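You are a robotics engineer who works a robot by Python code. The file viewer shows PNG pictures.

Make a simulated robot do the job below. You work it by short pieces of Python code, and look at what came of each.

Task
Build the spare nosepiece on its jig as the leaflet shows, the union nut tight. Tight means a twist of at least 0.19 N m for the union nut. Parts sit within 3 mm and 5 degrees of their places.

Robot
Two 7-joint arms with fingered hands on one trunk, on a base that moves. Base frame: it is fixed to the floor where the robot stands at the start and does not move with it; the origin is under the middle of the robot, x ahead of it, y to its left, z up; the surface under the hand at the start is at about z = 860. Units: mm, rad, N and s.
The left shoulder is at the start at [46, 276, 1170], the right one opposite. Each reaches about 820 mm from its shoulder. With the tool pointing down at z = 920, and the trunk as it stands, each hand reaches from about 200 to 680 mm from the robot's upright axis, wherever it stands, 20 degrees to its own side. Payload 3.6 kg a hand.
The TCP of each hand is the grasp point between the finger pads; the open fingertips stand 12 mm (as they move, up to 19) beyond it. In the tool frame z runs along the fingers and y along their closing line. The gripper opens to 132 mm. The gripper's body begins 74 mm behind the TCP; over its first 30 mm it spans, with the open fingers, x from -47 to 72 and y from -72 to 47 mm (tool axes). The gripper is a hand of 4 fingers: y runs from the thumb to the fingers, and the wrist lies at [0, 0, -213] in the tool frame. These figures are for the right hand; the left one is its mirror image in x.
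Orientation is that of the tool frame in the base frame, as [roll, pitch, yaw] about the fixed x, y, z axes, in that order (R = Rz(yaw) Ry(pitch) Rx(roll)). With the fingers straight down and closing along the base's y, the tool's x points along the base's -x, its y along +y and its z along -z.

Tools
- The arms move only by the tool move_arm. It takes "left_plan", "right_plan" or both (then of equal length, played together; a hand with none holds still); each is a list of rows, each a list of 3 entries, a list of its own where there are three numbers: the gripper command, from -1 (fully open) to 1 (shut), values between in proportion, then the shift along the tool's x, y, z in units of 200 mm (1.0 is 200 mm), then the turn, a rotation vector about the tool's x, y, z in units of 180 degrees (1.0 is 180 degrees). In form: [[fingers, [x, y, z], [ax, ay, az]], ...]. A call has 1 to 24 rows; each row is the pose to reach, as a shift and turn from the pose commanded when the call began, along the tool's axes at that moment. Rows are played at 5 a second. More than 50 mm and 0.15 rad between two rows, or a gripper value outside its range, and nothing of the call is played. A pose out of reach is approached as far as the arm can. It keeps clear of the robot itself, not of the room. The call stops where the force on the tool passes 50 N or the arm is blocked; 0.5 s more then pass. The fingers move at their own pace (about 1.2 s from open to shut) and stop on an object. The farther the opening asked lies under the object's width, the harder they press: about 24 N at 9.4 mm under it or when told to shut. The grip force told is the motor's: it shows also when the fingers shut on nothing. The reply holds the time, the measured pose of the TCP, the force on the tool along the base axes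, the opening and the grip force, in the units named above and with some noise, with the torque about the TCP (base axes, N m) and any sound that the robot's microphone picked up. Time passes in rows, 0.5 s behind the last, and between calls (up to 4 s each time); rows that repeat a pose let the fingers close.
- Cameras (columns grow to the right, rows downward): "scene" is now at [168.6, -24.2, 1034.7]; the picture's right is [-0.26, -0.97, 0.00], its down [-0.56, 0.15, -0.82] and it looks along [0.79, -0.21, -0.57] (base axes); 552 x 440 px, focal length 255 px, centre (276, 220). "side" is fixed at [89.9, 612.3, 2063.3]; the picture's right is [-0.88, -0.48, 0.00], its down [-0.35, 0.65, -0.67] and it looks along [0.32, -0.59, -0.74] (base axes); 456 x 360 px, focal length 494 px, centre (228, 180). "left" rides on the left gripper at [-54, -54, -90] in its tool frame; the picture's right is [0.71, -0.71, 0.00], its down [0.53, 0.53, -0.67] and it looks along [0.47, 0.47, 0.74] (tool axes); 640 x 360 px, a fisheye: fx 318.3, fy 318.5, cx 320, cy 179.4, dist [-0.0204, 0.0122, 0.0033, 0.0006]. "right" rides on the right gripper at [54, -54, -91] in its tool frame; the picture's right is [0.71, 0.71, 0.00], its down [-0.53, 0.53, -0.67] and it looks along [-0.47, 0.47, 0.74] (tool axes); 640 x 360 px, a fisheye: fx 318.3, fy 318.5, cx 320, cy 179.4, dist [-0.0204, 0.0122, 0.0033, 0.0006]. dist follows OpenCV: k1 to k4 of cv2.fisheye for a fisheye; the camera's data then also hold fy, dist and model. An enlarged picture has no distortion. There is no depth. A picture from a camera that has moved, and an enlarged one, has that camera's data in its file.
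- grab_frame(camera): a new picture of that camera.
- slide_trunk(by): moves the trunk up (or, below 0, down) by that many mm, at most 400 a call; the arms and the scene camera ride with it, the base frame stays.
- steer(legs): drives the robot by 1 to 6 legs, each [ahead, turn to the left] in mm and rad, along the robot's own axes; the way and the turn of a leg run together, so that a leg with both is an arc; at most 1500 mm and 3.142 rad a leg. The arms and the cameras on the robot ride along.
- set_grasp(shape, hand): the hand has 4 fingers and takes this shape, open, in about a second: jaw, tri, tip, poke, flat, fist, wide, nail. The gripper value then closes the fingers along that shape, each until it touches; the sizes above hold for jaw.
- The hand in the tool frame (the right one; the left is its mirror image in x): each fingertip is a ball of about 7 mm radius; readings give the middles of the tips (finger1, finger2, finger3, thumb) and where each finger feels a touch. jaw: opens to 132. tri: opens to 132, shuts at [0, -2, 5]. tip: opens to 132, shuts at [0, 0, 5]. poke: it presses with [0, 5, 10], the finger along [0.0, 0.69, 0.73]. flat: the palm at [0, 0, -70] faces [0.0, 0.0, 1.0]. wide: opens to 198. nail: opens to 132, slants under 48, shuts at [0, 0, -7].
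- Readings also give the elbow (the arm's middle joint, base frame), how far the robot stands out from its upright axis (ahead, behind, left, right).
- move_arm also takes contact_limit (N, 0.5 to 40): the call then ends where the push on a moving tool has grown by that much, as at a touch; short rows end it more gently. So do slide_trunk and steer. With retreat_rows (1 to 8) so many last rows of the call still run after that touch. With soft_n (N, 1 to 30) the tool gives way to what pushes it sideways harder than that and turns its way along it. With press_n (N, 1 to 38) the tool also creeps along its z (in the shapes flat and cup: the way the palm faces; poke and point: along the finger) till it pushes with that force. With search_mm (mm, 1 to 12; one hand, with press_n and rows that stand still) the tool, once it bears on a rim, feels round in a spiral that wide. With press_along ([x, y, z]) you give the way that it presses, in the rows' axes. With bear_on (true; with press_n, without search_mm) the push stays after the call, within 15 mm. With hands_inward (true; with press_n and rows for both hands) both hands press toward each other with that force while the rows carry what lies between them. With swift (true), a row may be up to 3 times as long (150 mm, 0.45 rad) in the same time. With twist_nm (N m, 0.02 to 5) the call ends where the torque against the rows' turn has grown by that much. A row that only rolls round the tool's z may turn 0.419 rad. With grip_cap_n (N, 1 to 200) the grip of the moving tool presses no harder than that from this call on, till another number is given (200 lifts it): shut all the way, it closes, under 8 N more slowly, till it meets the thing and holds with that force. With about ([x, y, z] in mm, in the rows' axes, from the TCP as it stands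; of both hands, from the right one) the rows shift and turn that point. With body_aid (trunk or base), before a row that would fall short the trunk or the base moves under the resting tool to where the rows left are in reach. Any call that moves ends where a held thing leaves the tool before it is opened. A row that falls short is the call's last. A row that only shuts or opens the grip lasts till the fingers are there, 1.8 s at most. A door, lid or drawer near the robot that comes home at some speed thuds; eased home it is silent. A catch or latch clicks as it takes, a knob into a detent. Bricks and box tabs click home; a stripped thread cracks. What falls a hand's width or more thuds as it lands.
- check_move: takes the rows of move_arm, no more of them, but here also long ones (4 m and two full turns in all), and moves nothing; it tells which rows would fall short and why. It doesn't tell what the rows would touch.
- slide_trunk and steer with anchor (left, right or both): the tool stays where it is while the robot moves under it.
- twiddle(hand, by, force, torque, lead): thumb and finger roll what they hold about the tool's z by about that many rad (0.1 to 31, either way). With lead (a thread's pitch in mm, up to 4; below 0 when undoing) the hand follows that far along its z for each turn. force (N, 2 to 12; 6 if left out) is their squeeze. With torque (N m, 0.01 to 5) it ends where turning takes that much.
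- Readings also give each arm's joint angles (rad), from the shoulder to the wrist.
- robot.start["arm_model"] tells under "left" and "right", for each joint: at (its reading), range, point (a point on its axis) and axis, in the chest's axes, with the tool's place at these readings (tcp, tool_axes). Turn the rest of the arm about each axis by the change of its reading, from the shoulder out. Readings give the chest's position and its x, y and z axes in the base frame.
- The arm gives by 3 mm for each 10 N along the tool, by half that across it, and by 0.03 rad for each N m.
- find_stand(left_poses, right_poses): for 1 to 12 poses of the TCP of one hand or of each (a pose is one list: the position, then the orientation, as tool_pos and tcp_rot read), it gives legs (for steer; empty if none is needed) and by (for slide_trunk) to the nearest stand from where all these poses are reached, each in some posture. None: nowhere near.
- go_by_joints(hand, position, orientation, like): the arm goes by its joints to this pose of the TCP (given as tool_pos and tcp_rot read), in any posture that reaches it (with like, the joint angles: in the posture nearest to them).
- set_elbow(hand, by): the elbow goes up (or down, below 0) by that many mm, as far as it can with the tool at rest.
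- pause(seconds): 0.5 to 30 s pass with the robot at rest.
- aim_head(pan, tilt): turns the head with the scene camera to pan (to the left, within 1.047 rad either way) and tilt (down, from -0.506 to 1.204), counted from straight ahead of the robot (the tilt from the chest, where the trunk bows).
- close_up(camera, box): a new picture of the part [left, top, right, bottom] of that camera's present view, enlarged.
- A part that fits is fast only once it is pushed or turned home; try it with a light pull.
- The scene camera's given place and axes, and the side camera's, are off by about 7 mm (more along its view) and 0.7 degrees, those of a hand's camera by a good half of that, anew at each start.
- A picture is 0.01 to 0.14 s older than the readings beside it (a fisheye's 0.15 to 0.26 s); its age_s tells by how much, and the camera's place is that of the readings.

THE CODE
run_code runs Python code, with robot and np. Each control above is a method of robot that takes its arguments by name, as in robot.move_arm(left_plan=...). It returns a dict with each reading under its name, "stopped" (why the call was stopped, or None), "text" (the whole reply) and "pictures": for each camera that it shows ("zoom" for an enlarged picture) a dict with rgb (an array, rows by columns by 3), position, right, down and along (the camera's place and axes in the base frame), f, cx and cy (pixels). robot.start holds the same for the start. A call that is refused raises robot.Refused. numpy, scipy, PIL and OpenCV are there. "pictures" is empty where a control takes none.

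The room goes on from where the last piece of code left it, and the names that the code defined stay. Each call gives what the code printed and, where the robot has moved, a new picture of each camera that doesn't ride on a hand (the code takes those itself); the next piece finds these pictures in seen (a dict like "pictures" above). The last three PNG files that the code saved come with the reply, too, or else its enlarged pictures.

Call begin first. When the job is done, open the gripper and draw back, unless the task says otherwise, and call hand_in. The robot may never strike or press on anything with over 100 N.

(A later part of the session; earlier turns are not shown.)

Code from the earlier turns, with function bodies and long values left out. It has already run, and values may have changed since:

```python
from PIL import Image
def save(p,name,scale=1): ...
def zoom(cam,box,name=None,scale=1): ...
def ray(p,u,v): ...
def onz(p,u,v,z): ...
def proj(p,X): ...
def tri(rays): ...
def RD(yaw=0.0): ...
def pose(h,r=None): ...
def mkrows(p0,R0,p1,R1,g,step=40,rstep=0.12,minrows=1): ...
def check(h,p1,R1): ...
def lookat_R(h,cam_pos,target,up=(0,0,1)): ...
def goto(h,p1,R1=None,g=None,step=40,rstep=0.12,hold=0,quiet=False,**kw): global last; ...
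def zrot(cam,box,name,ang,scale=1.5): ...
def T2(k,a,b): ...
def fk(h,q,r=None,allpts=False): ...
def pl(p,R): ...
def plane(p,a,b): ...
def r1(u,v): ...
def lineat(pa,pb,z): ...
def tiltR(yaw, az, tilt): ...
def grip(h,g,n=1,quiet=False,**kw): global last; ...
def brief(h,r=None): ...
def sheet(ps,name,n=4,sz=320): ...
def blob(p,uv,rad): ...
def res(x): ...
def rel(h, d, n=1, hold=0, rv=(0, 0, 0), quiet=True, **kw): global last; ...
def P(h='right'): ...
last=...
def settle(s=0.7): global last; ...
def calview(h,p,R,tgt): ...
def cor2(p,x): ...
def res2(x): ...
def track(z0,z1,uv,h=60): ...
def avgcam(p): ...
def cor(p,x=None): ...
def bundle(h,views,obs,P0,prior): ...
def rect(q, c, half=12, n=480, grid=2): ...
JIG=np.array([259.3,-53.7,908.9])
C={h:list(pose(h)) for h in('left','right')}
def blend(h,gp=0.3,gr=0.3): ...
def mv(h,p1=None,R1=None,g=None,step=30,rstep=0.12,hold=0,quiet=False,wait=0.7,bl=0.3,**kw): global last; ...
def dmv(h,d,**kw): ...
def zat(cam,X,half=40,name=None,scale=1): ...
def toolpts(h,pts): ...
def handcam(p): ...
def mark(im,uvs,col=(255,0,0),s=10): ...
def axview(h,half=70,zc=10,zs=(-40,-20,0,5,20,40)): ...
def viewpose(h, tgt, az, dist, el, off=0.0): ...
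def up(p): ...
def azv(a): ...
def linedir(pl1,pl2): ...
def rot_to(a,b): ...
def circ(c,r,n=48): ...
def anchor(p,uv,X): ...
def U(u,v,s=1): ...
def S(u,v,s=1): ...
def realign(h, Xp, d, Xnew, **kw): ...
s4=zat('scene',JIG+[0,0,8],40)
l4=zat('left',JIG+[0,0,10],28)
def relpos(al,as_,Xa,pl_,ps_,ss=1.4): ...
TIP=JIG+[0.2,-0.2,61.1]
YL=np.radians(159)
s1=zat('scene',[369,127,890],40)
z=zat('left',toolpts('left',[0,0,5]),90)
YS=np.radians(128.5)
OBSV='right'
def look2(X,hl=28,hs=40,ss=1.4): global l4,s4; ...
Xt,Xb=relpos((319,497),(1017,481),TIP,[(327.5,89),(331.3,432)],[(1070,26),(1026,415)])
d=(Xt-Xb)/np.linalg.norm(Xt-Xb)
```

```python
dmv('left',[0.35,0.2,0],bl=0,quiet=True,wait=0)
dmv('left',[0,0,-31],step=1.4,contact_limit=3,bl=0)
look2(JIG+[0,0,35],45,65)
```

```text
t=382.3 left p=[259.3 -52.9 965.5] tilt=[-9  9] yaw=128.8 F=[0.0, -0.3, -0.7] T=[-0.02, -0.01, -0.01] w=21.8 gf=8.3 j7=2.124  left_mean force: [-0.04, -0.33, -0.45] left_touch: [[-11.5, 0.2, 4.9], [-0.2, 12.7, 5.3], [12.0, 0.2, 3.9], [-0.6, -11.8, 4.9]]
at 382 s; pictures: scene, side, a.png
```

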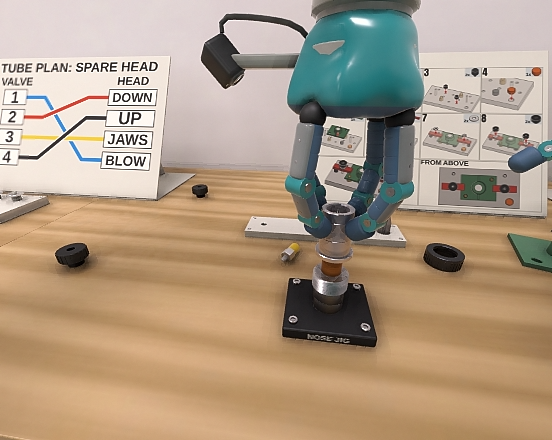

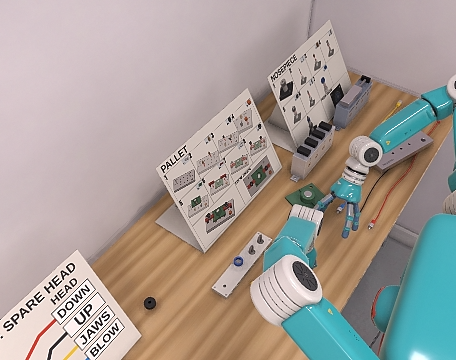

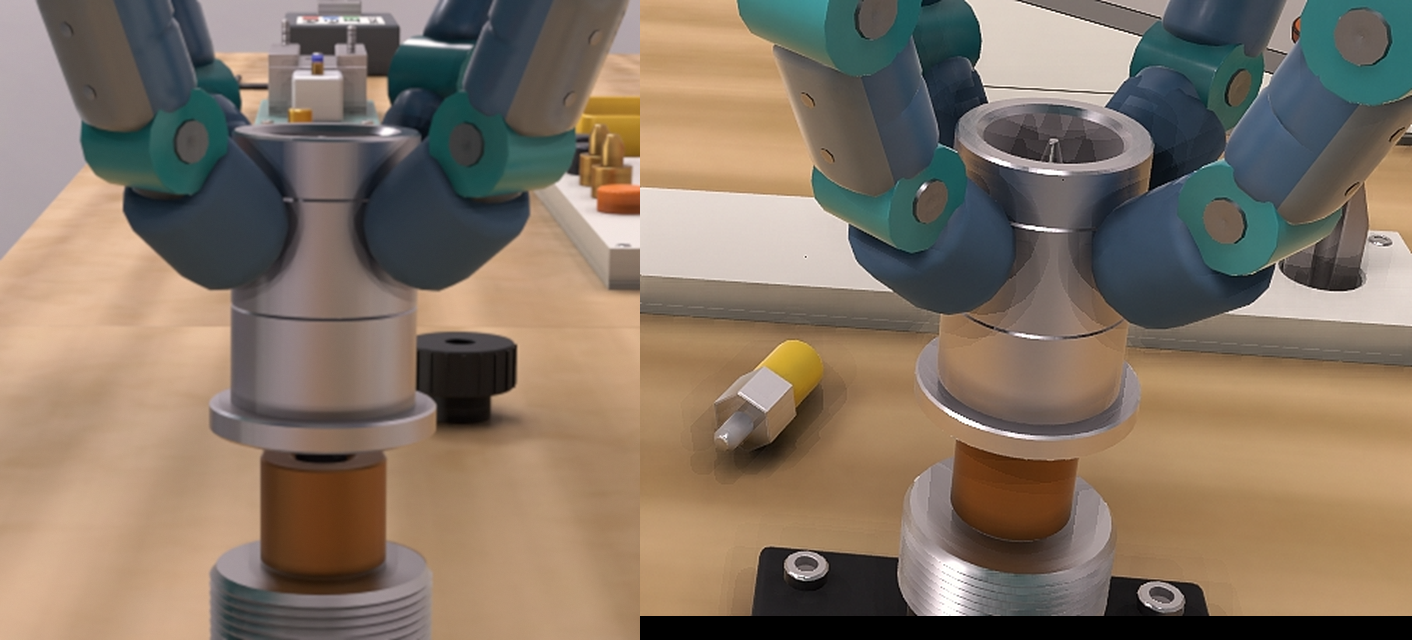

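```python
dmv('left',[0,0.3,0],bl=0,quiet=True,wait=0)
z0=C['left'][0][2]
dmv('left',[0,0,-23],step=1,contact_limit=4,bl=0)
print('went',z0-C['left'][0][2])
look2(JIG+[0,0,20],45,65)
```

```text
t=388.3 left p=[260.1 -52.2 947.3] tilt=[-8  9] yaw=128.7 F=[1.5, 1.0, 2.8] T=[-0.02, -0.03, -0.03] w=21.4 gf=11.6 j7=2.138 stopped in row 23 (left hand): the force on the tool changed by as much as was asked; the commanded pose now l left_touch: [[-12.4, -0.1, 5.1], [0.2, 13.3, 4.3], [13.5, -0.3, 5.4], [0.1, -11.0, 4.9]]
t=389.0 left p=[260.1 -52.2 947.3] tilt=[-8  9] yaw=128.7 F=[1.8, 0.4, 2.0] T=[0.01, -0.01, -0.02] w=21.3 gf=12.5 j7=2.138  left_mean force: [0.69, 0.63, 2.64] left_touch: [[-11.7, -0.6, 4.4], [0.5, 13.1, 5.1], [13.1, -0.1, 4.5], [0.0, -11.8, 5.5]]
went 18.994911085908484
at 389 s; pictures: scene, side, a.png
```

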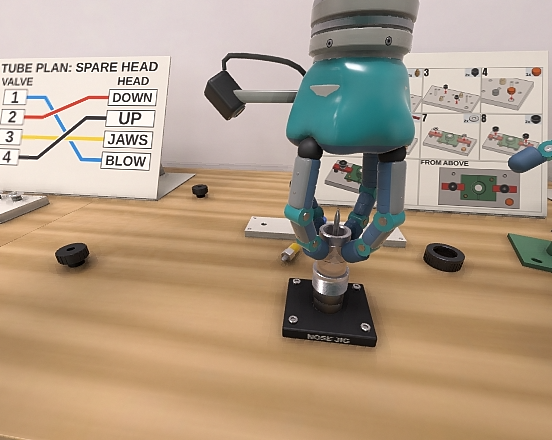

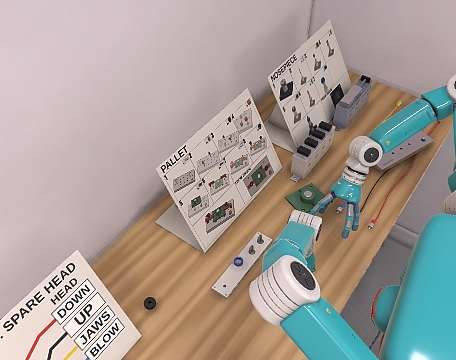

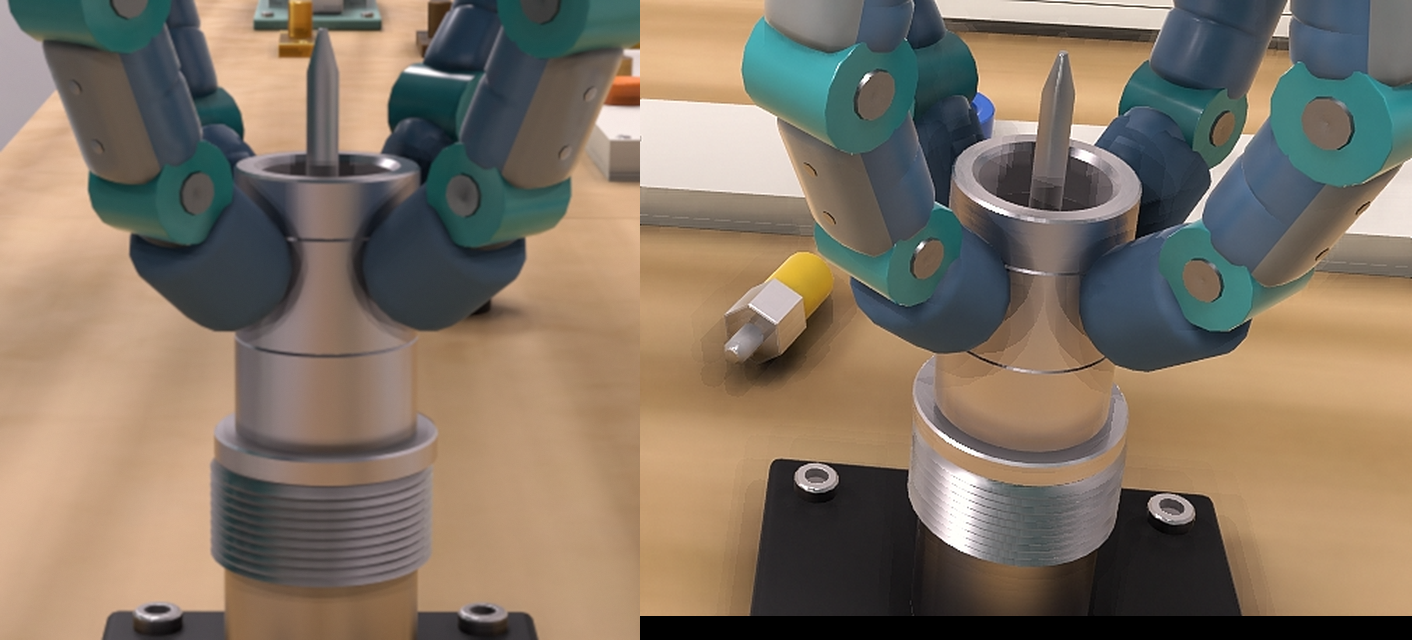

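```python
dmv('left',[-1.1,0,0.3],step=0.4,bl=0)
mv('left',g=0.3,hold=3,bl=0,quiet=True)
mv('left',[259.3,-53.7,1020],RD(YS),step=10,rstep=0.01)
look2(JIG+[0,0,22],40,60)
```

```text
t=390.8 left p=[257.8 -53.  945.5] tilt=[-12   9] yaw=128.7 F=[-0.1, 0.3, -0.5] T=[0.01, -0.02, -0.01] w=20.4 gf=11.8 j7=2.142  left_mean force: [-0.03, -0.38, -0.35] left_touch: [[-12.0, -0.1, 3.9], [-0.2, 13.0, 3.5], [13.2, 0.1, 3.9], [-0.1, -11.8, 3.6]]
t=396.2 left p=[ 257.5  -53.2 1018.5] tilt=[-2  1] yaw=128.1 F=[0.4, -0.8, -1.0] T=[0.01, -0.01, -0.03] w=45.6 gf=0.0 j7=2.089  left_mean force: [0.43, 0.0, 0.25]
at 396 s; pictures: scene, side, a.png
```

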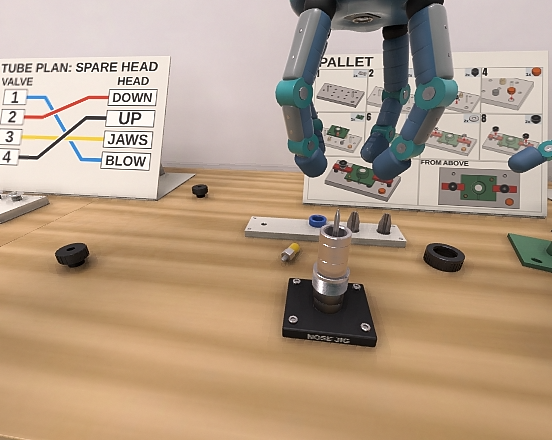

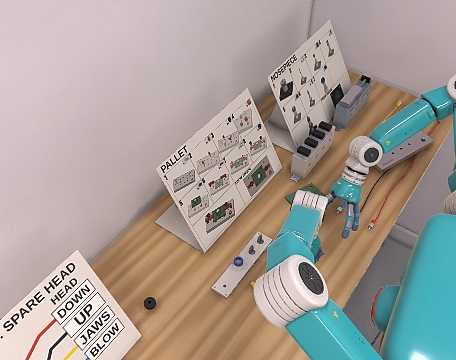

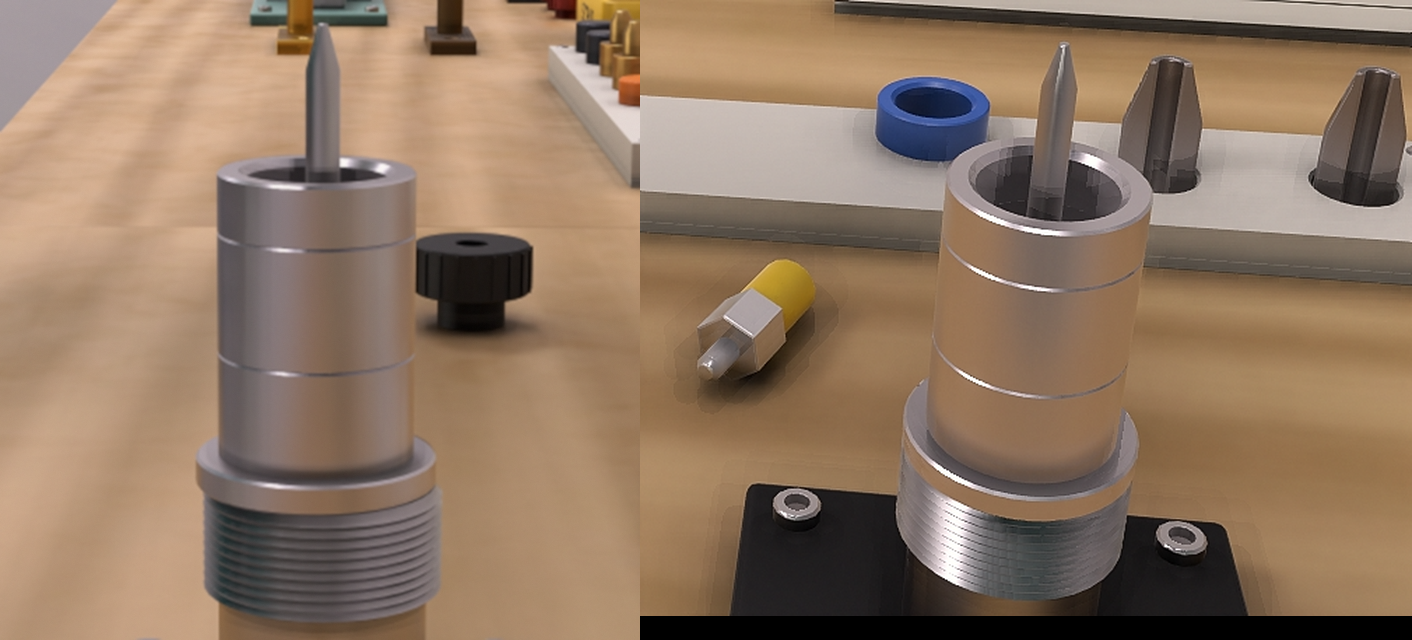

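```python
mv('left',[259.3,-53.5,945],RD(YS),step=8,g=0.45,contact_limit=4,quiet=True)
mv('left',g=1,hold=3,bl=0,grip_cap_n=6)
look2(JIG+[0,0,12],30,45)
```

```text
t=402.4 left p=[258.9 -54.1 944.5] tilt=[-2  1] yaw=128.1 F=[0.1, -0.3, -0.4] T=[-0.03, -0.01, 0.0] w=19.2 gf=4.3 j7=2.142  left_mean force: [0.25, 0.23, 0.59] left_touch: [[-13.4, 0.4, 4.8], [0.2, 12.7, 5.9], [11.4, -0.6, 4.5], [-0.3, -11.7, 5.8]]
at 402 s; pictures: scene, side, a.png
```

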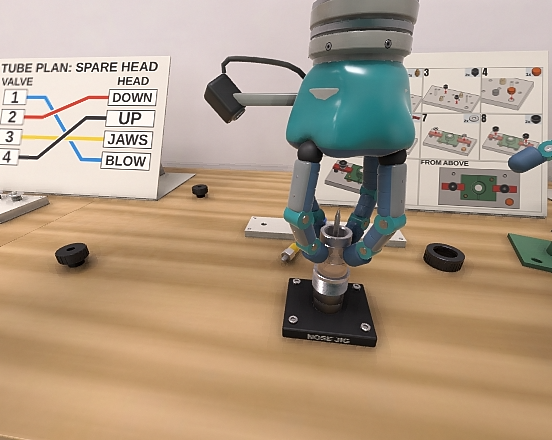

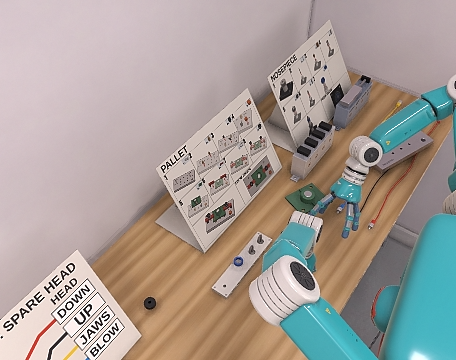

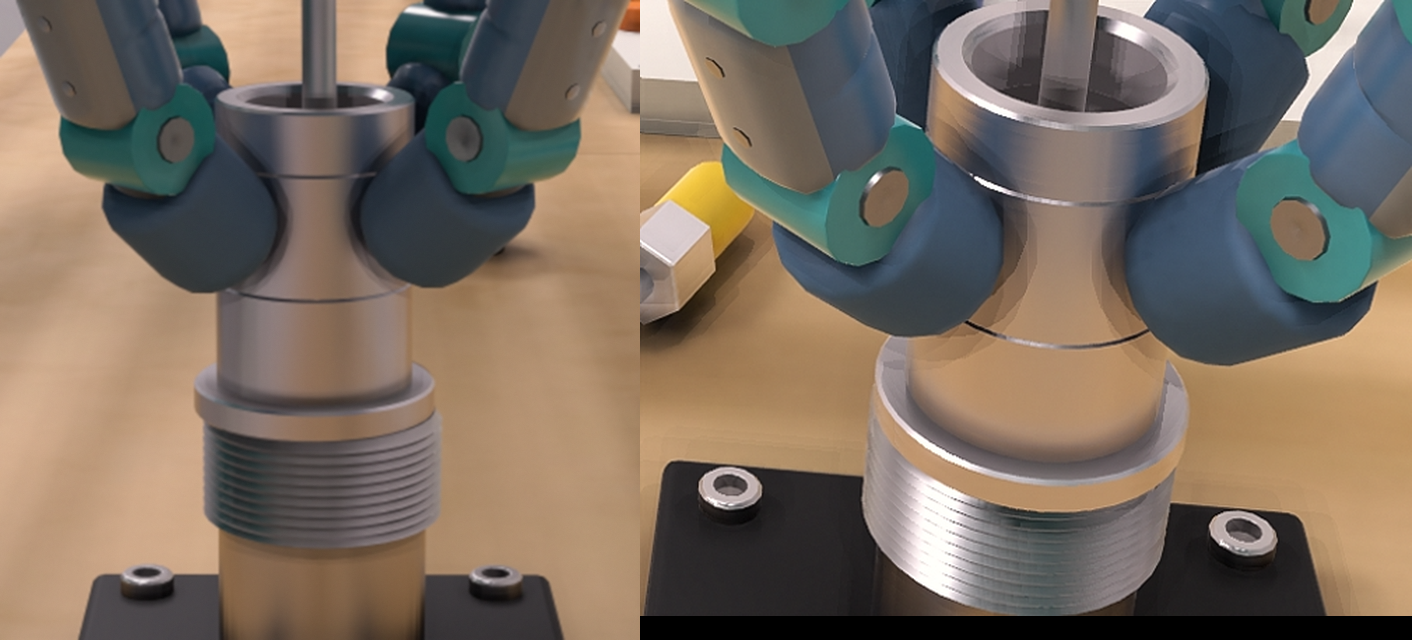

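```python
dmv('left',[0.9,0.3,0],step=0.3,bl=0)
look2(JIG+[0,0,12],30,45)
```

```text
t=404.2 left p=[259.3 -53.1 943.3] tilt=[-2  1] yaw=128.1 F=[0.6, 0.3, 0.5] T=[-0.03, -0.02, -0.01] w=19.2 gf=3.4 j7=2.138  left_mean force: [0.08, -0.29, 0.91] left_touch: [[-13.8, 0.3, 5.1], [0.1, 13.1, 6.0], [12.1, -0.5, 4.9], [0.0, -11.3, 6.2]]
at 404 s; pictures: scene, side, a.png
```

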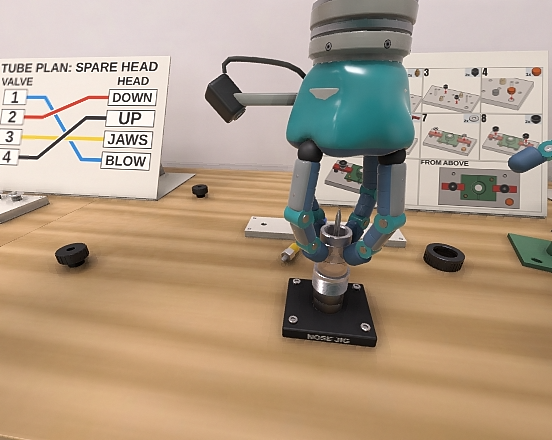

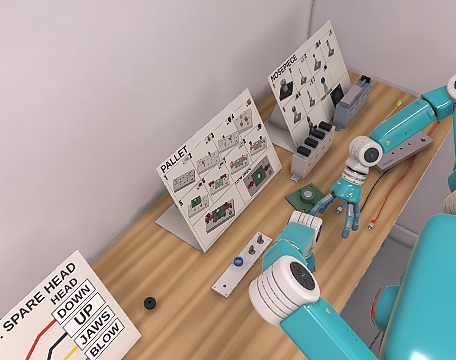

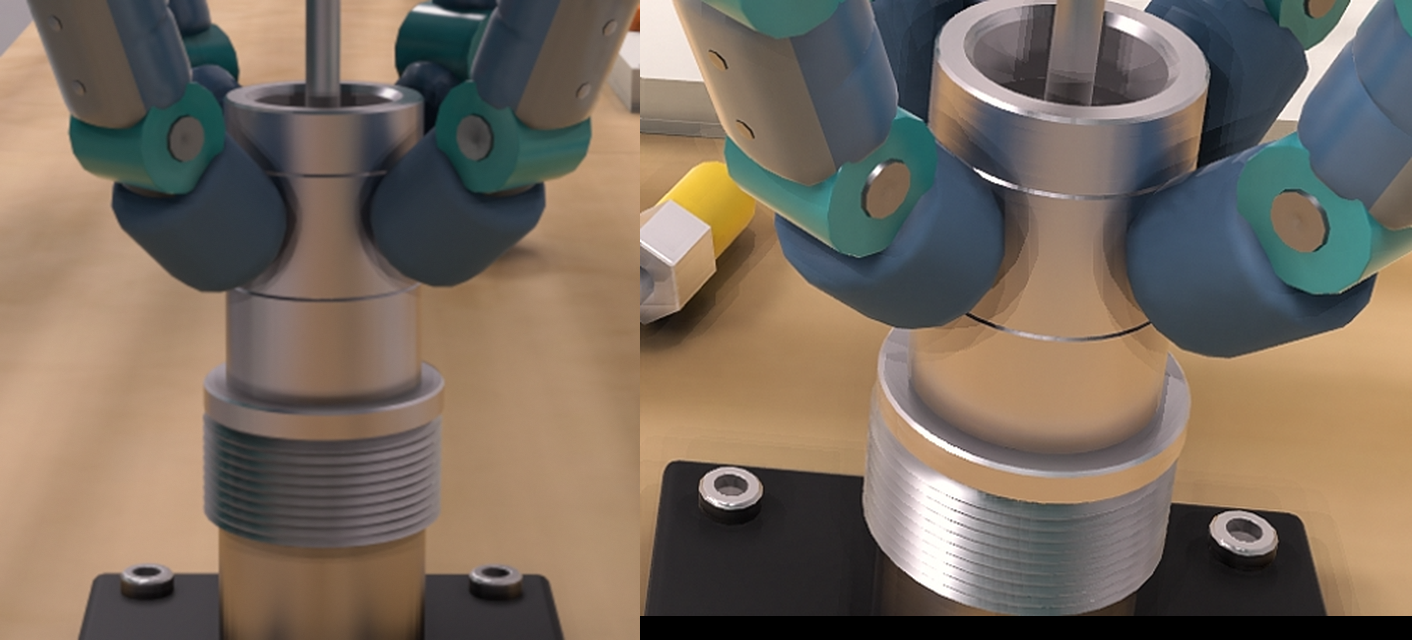

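```python
dmv('left',[-0.1,0.55,0],step=0.3,bl=0,quiet=True)
mv('left',g=0.3,hold=3,bl=0,quiet=True)
mv('left',[259.3,-53.5,1020],RD(YS),step=10,quiet=True)
look2(JIG+[0,0,22],40,60)
mv('left',[275,90,1020],RD(YS),step=25,quiet=True,wait=0)
pL,RL=viewpose('left',[259.3,-53.7,935],-96.5,330,12)
mv('left',pL,RL,g=-1,step=20)
OBSV='left'
```

```text
t=414.8 left p=[282.3 153.1 974. ] tilt=[ -69 -587] yaw=122.4 F=[0.1, -0.5, 0.0] T=[0.05, 0.0, -0.01] w=131.7 gf=0.2 j7=1.384  left_mean force: [0.05, -0.12, 0.04]
at 415 s; pictures: scene, side, a.png
```

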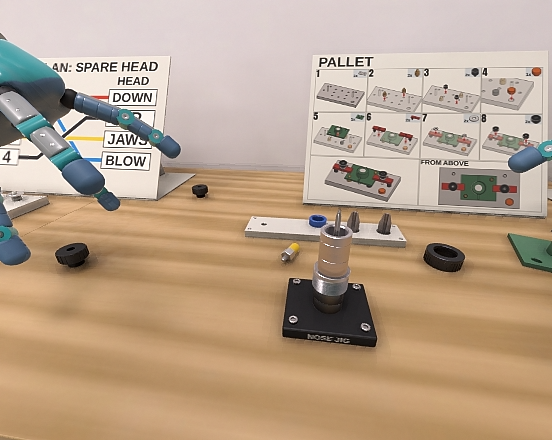

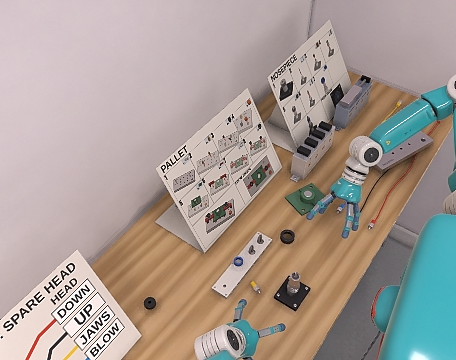

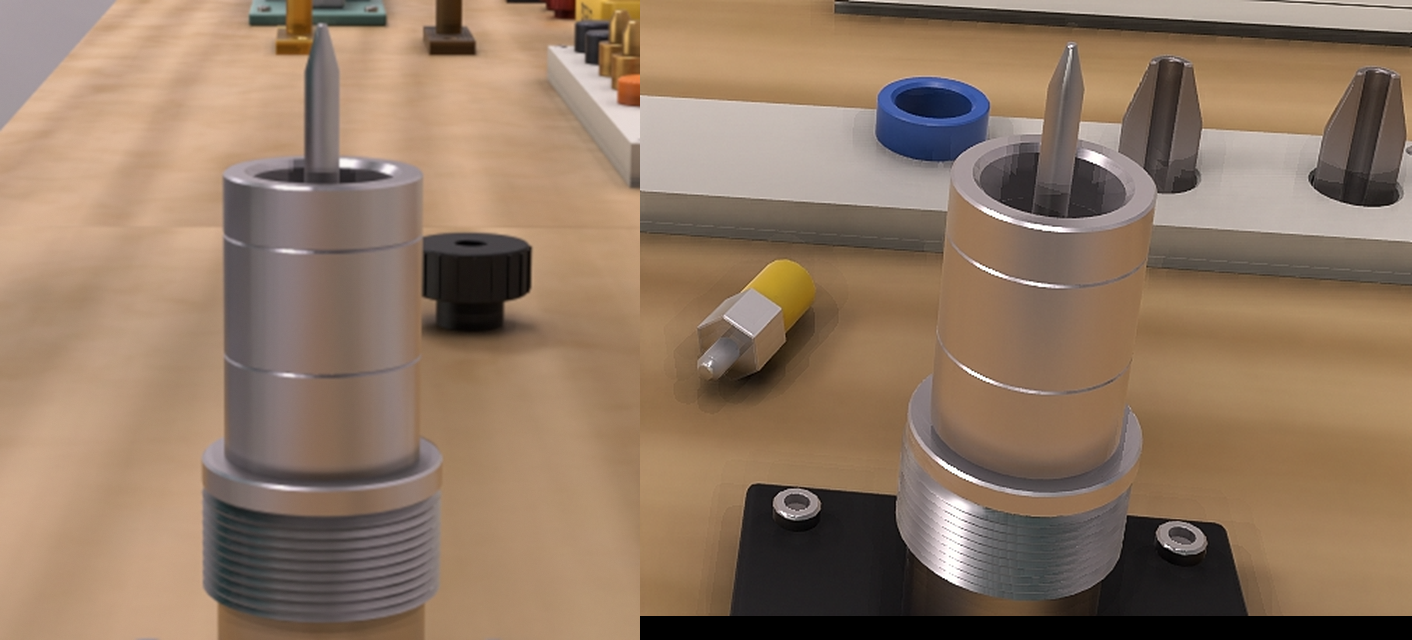

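```python
NUT=np.array([344.5,-216.3,876.])
mv('right',[290,-240,1000],RD(np.radians(83.5)),step=20,quiet=True,wait=0,g=-0.1)
mv('right',[344.5,-216.3,930],RD(np.radians(83.5)),step=20)
b1=zat('right',NUT,70)
mv('right',[344.5,-216.3,930],RD(np.radians(263.5)),step=20)
b2=zat('right',NUT,70)
save(np.hstack([rect(cor(b1),NUT,28,560),rect(cor(b2),NUT,28,560)]),'a.png')
s1=zat('scene',NUT,45,'b.png')
```

```text
t=419.2 right p=[ 343.4 -214.7  929.4] tilt=[2 0] yaw=83.3 F=[-0.1, -0.8, 0.6] T=[0.02, 0.02, -0.04] w=72.3 gf=0.1 j7=1.227  right_mean force: [-0.18, -0.21, 0.13]
t=424.1 right p=[ 345.8 -216.   930.9] tilt=[-15   9] yaw=-43.9 F=[0.0, -1.0, 0.3] T=[0.02, 0.0, -0.02] w=72.3 gf=0.0 j7=3.018  right hand out of reach, approached as far as the arm can: row 1 (row 1: joint 3, 7 at its end (1 is at the shoulder); short by 1.0 mm and 0.105 rad)
t=424.8 right p=[ 345.5 -215.8  931.1] tilt=[-15   9] yaw=-43.9 F=[0.4, -0.5, 0.0] T=[-0.01, -0.03, 0.0] w=72.3 gf=0.1 j7=3.018  right_mean force: [0.0, -0.21, -0.03]
at 425 s; pictures: scene, side, a.png, b.png
```

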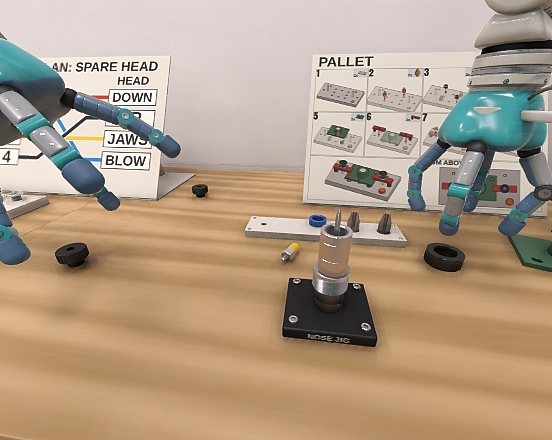

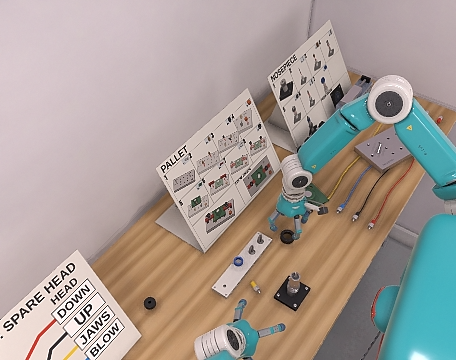

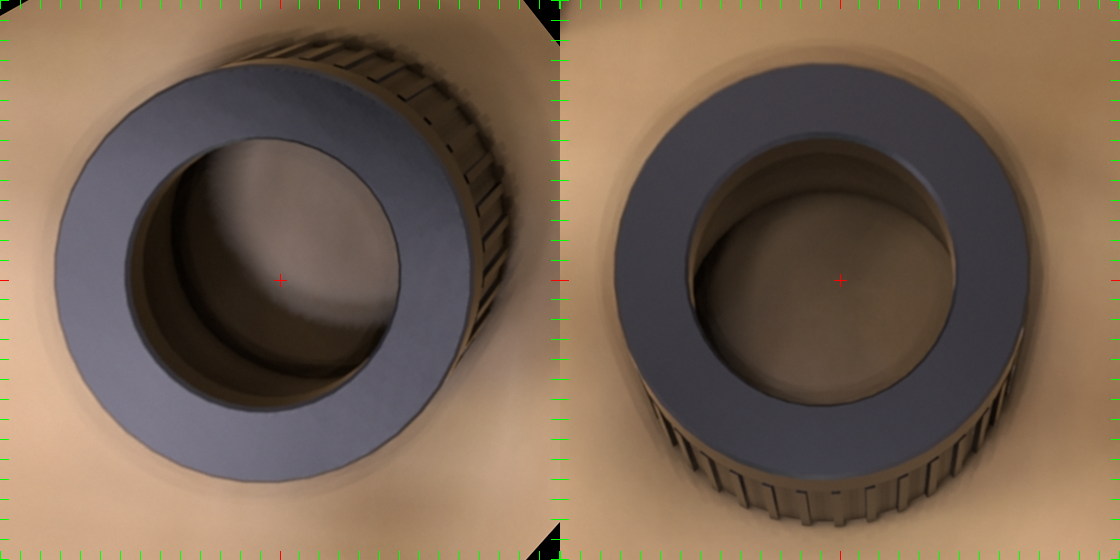

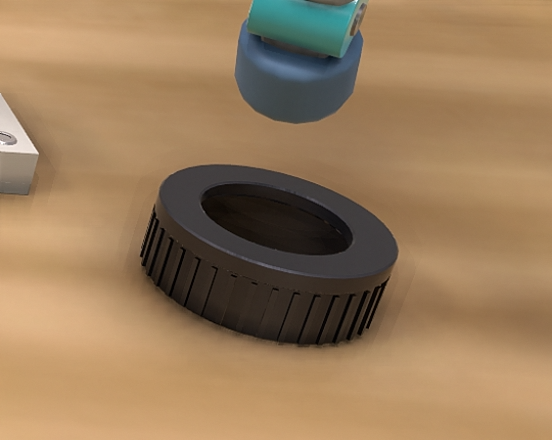

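```python
def yawof(R): return np.arctan2(-R[0,1],R[1,1])
mv('right',[345.3,-214.5,930],RD(np.radians(60)),quiet=True,wait=0)
mv('right',[345.3,-214.5,915],RD(np.radians(173.5)),g=0.15)
print(last['right_joint angles'])
mv('right',[345.3,-214.5,885],RD(np.radians(173.5)),step=5,contact_limit=3,quiet=True)
mv('right',[345.3,-214.5,873],RD(np.radians(173.5)),step=0.7,contact_limit=2.5)
z,q,im=axview('right',130); s1=zat('scene',NUT,55)
save(np.hstack([np.pad(s1['rgb'],((0,200),(0,0),(0,0))),im]),'a.png')
```

```text
t=432.9 right p=[ 346.4 -214.8  914.9] tilt=[0 3] yaw=173.6 F=[0.2, 0.1, -0.2] T=[0.0, 0.02, 0.01] w=56.1 gf=0.1 j7=-0.351  right_mean force: [-0.04, -0.27, 0.23]
[1.798, 0.974, -1.901, 1.845, -1.333, 1.063, -0.351]
t=440.1 right p=[ 344.9 -215.1  873.2] tilt=[0 1] yaw=173.6 F=[-0.2, 0.6, 0.9] T=[-0.04, -0.05, -0.01] w=56.1 gf=0.1 j7=-0.318  right_mean force: [0.0, 0.23, 0.74] right_touch: [-, [-0.1, 34.0, 12.6], -, -]
at 440 s; pictures: scene, side, a.png
```

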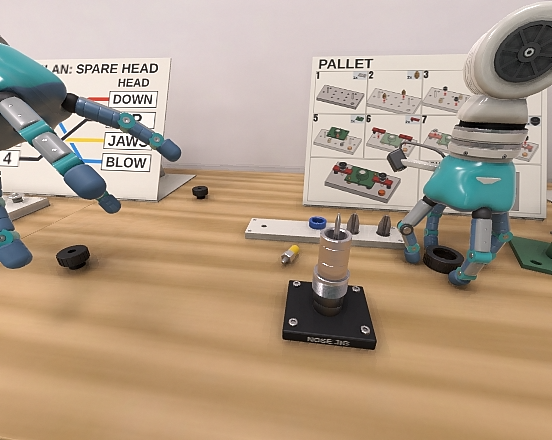

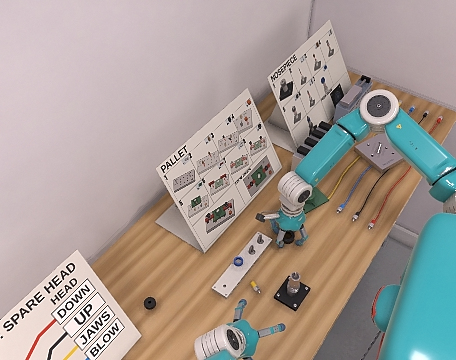

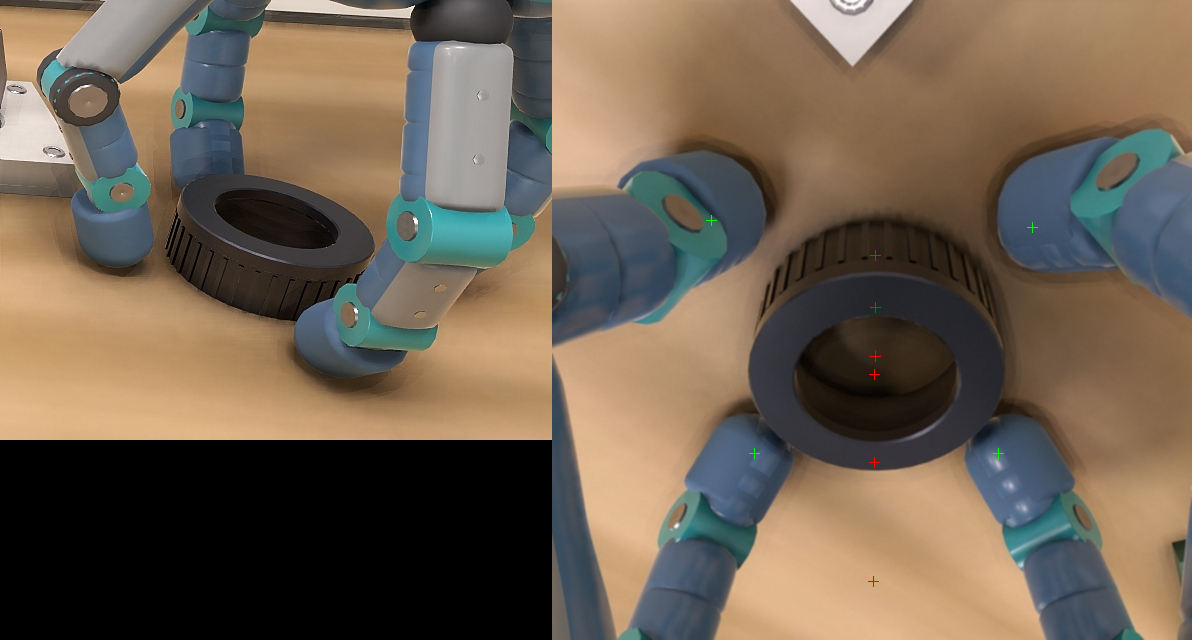

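```python
dmv('right',C['right'][1]@np.array([-0.5,-0.5,0])+[0,0,1.5],bl=0,quiet=True)
mv('right',g=1,hold=3,bl=0,grip_cap_n=14)
dmv('right',[0,0,20],step=4,bl=0)
mv('right',[335,-190,1020],RD(np.radians(218.5)),step=20,quiet=True,wait=0)
mv('right',[259.3,-53.7,1020],RD(np.radians(308.5)),step=20,quiet=True)
mv('right',[259.3,-53.7,990],RD(np.radians(308.5)),step=6)
print(last['right_joint angles'])
look2(JIG+[0,0,62],45,70)
```

```text
t=443.7 right p=[ 346.2 -213.6  874.3] tilt=[-1  0] yaw=173.6 F=[-0.2, 1.0, 0.5] T=[0.01, 0.0, -0.01] w=37.3 gf=14.3 j7=-0.316  right_mean force: [-0.01, -0.2, -0.02] right_touch: [[19.7, -0.7, 4.9], [-0.3, 20.8, 4.8], [-20.0, 0.2, 3.7], [-0.1, -20.0, 5.2]]
t=445.7 right p=[ 346.3 -215.7  893.7] tilt=[-1  2] yaw=173.6 F=[-1.3, -0.4, -1.4] T=[-0.01, -0.02, -0.01] w=37.3 gf=13.8 j7=-0.33  right_mean force: [0.15, -0.05, -0.36] right_touch: [[20.1, -0.1, 4.8], [0.1, 21.1, 5.2], [-20.6, 0.0, 4.2], [0.1, -19.8, 4.4]]
t=453.5 right p=[258.4 -53.2 991.2] tilt=[ 1 -2] yaw=-51.7 F=[-0.3, 0.5, -0.5] T=[0.01, 0.03, -0.04] w=37.3 gf=14.3 j7=-2.211  right_mean force: [-0.25, 0.21, -0.47] right_touch: [[20.8, 0.6, 4.0], [0.0, 21.3, 4.9], [-20.7, 0.9, 3.6], [0.4, -20.4, 5.6]]
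[1.859, 0.661, -1.543, 1.925, -1.302, 1.3, -2.211]
at 454 s; pictures: scene, side, a.png
```

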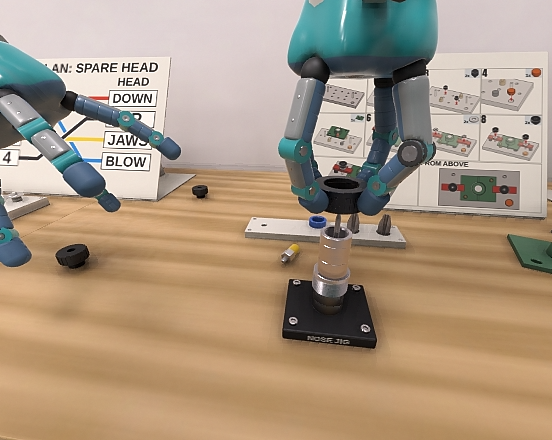

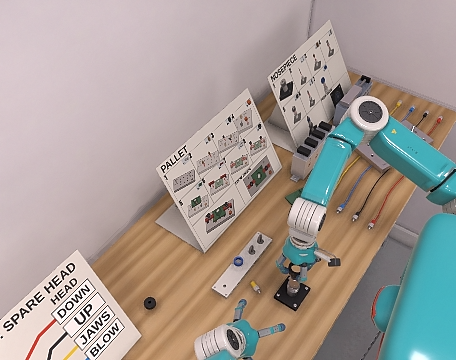

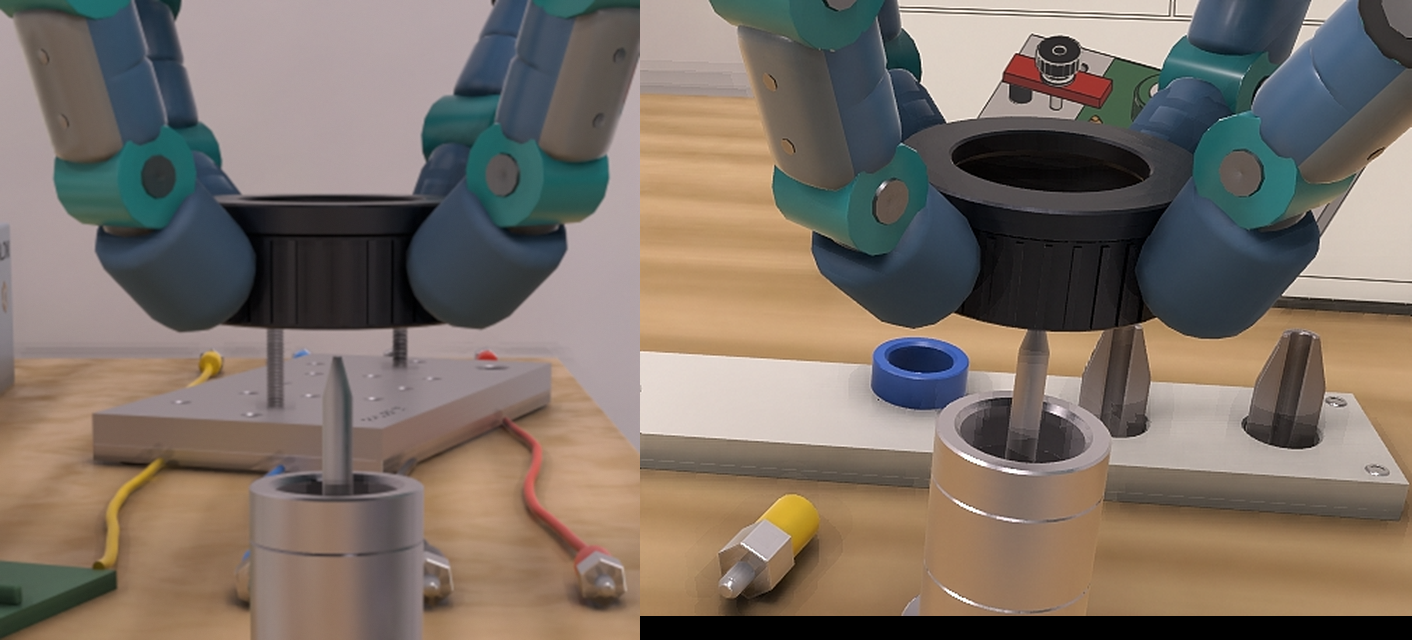

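```python
ST=JIG+[0,-0.4,42.8]
Xn,=relpos((337,485),(1023,433),ST,[(329,199)],[(1050,160)])
d=ST+[0,0,6.5]-Xn; print(d)
dmv('right',[d[0],d[1],0],bl=0,quiet=True,wait=0)
dmv('right',[0,0,d[2]],step=2,contact_limit=3,bl=0)
look2(JIG+[0,0,42],35,55)
z,q,im=axview('right',90); save(im,'b.png')
```

```text
rel. to jig [ 1.46 -0.06 85.1 ] miss 0.34
[ -1.46  -0.34 -35.8 ]
t=458.8 right p=[258.7 -54.  953.9] tilt=[ 1 -2] yaw=-51.7 F=[0.1, 0.3, -0.5] T=[-0.02, 0.01, 0.0] w=37.3 gf=13.7 j7=-2.178  right_mean force: [0.11, 0.08, -0.9] right_touch: [[19.9, -0.2, 4.5], [0.3, 21.1, 4.8], [-19.7, 0.1, 3.8], [-0.4, -21.2, 4.8]]
at 459 s; pictures: scene, side, a.png, b.png
```

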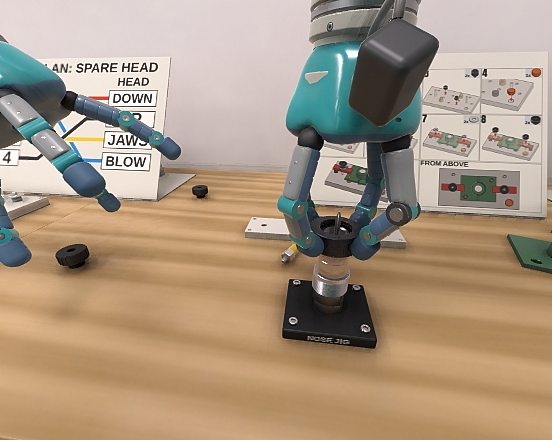

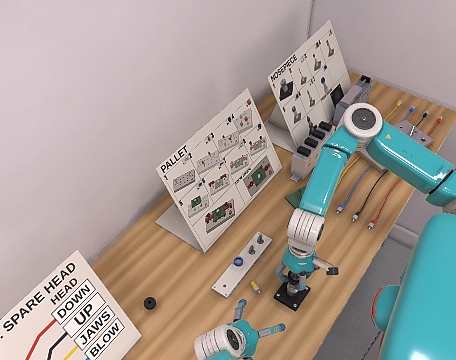

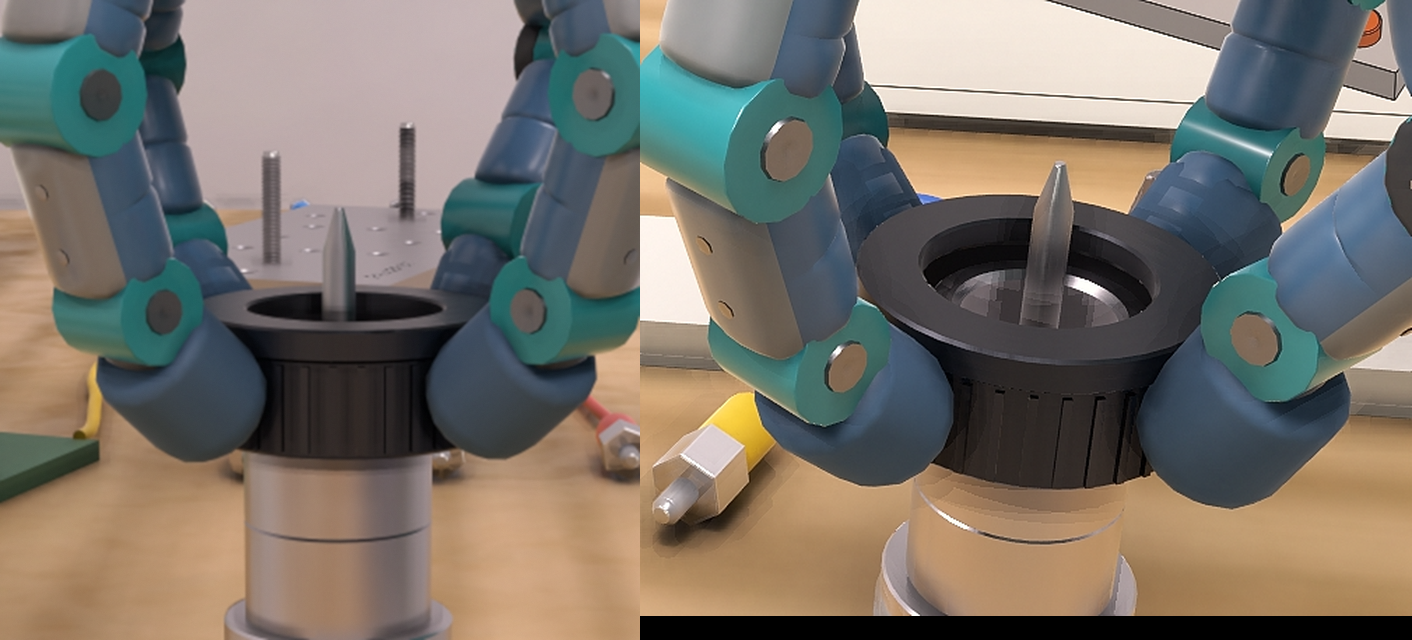

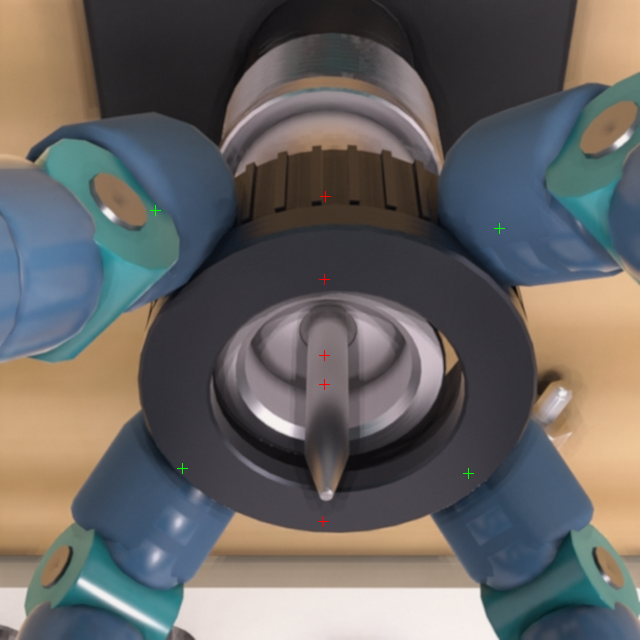

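```python
dmv('right',[0.9,-0.9,0],bl=0,quiet=True,wait=0.5)
z0=C['right'][0][2]
dmv('right',[0,0,-26],step=1.2,contact_limit=3,bl=0)
print('went',z0-C['right'][0][2])
look2(JIG+[0,0,15],35,55)
```

```text
t=465.4 right p=[259.6 -54.5 928.2] tilt=[ 1 -2] yaw=-51.7 F=[-0.3, -0.2, -1.1] T=[-0.01, 0.0, 0.04] w=36.8 gf=13.4 j7=-2.168  right_mean force: [0.03, -0.35, -0.87] right_touch: [[19.3, 0.1, 3.5], [-0.1, 20.5, 4.7], [-19.3, 0.0, 4.7], [0.0, -19.9, 4.8]]
went 26.0
at 465 s; pictures: scene, side, a.png
```

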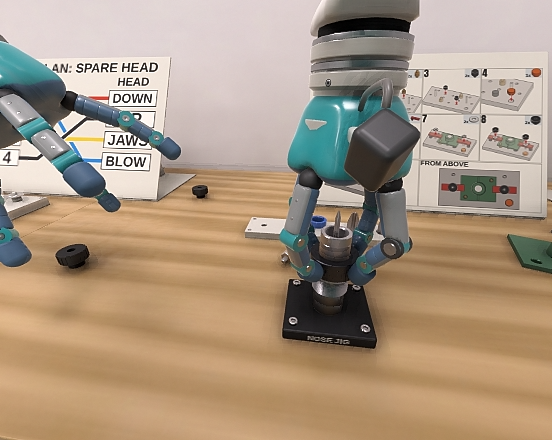

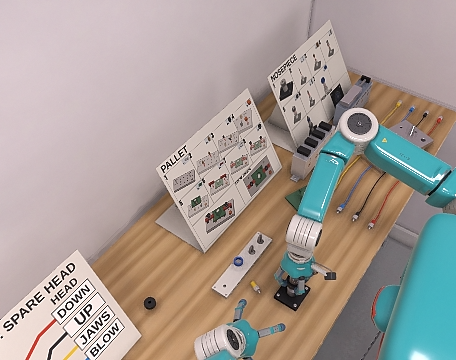

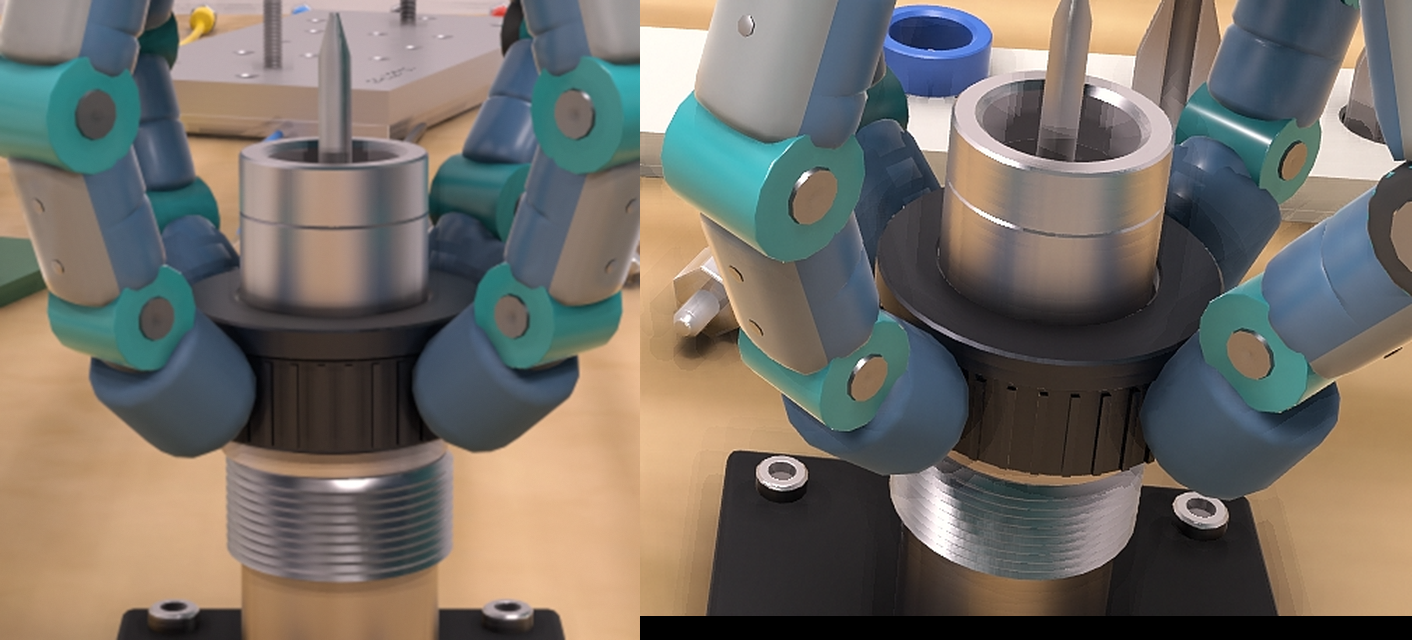

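```python
dmv('right',[-0.7,1.1,0],step=0.4,bl=0,wait=0.5)
z0=C['right'][0][2]
dmv('right',[0,0,-10],step=0.5,contact_limit=3,bl=0)
print('went',z0-C['right'][0][2])
look2(JIG+[0,0,10],35,55)
```

```text
t=467.0 right p=[256.7 -55.1 928.5] tilt=[ 1 -2] yaw=-51.7 F=[-0.1, -0.3, -0.6] T=[-0.01, 0.03, 0.0] w=36.9 gf=13.7 j7=-2.162  right_mean force: [-0.07, -0.28, -0.61] right_touch: [[19.8, 0.1, 4.3], [0.0, 20.9, 5.0], [-20.0, -0.3, 4.1], [-0.4, -20.9, 5.1]]
t=471.2 right p=[258.9 -53.8 919.2] tilt=[ 1 -2] yaw=-51.8 F=[0.7, 0.1, -1.8] T=[0.02, 0.01, -0.03] w=36.9 gf=13.7 j7=-2.157 stopped in row 18 (right hand): the force on the tool changed by as much as was asked; the commanded pose now  right_touch: [[19.8, 0.5, 4.3], [0.1, 21.2, 4.8], [-20.9, 0.0, 3.9], [0.6, -20.0, 4.8]]
t=471.9 right p=[258.9 -53.8 919.2] tilt=[ 1 -2] yaw=-51.8 F=[0.4, 0.6, 0.4] T=[0.01, 0.01, 0.0] w=36.9 gf=14.3 j7=-2.157  right_mean force: [0.83, -0.04, -1.18] right_touch: [[20.1, -0.1, 3.6], [0.1, 21.5, 5.3], [-19.5, -0.1, 5.0], [-0.1, -20.8, 5.3]]
went 9.364074297867091
at 472 s; pictures: scene, side, a.png
```

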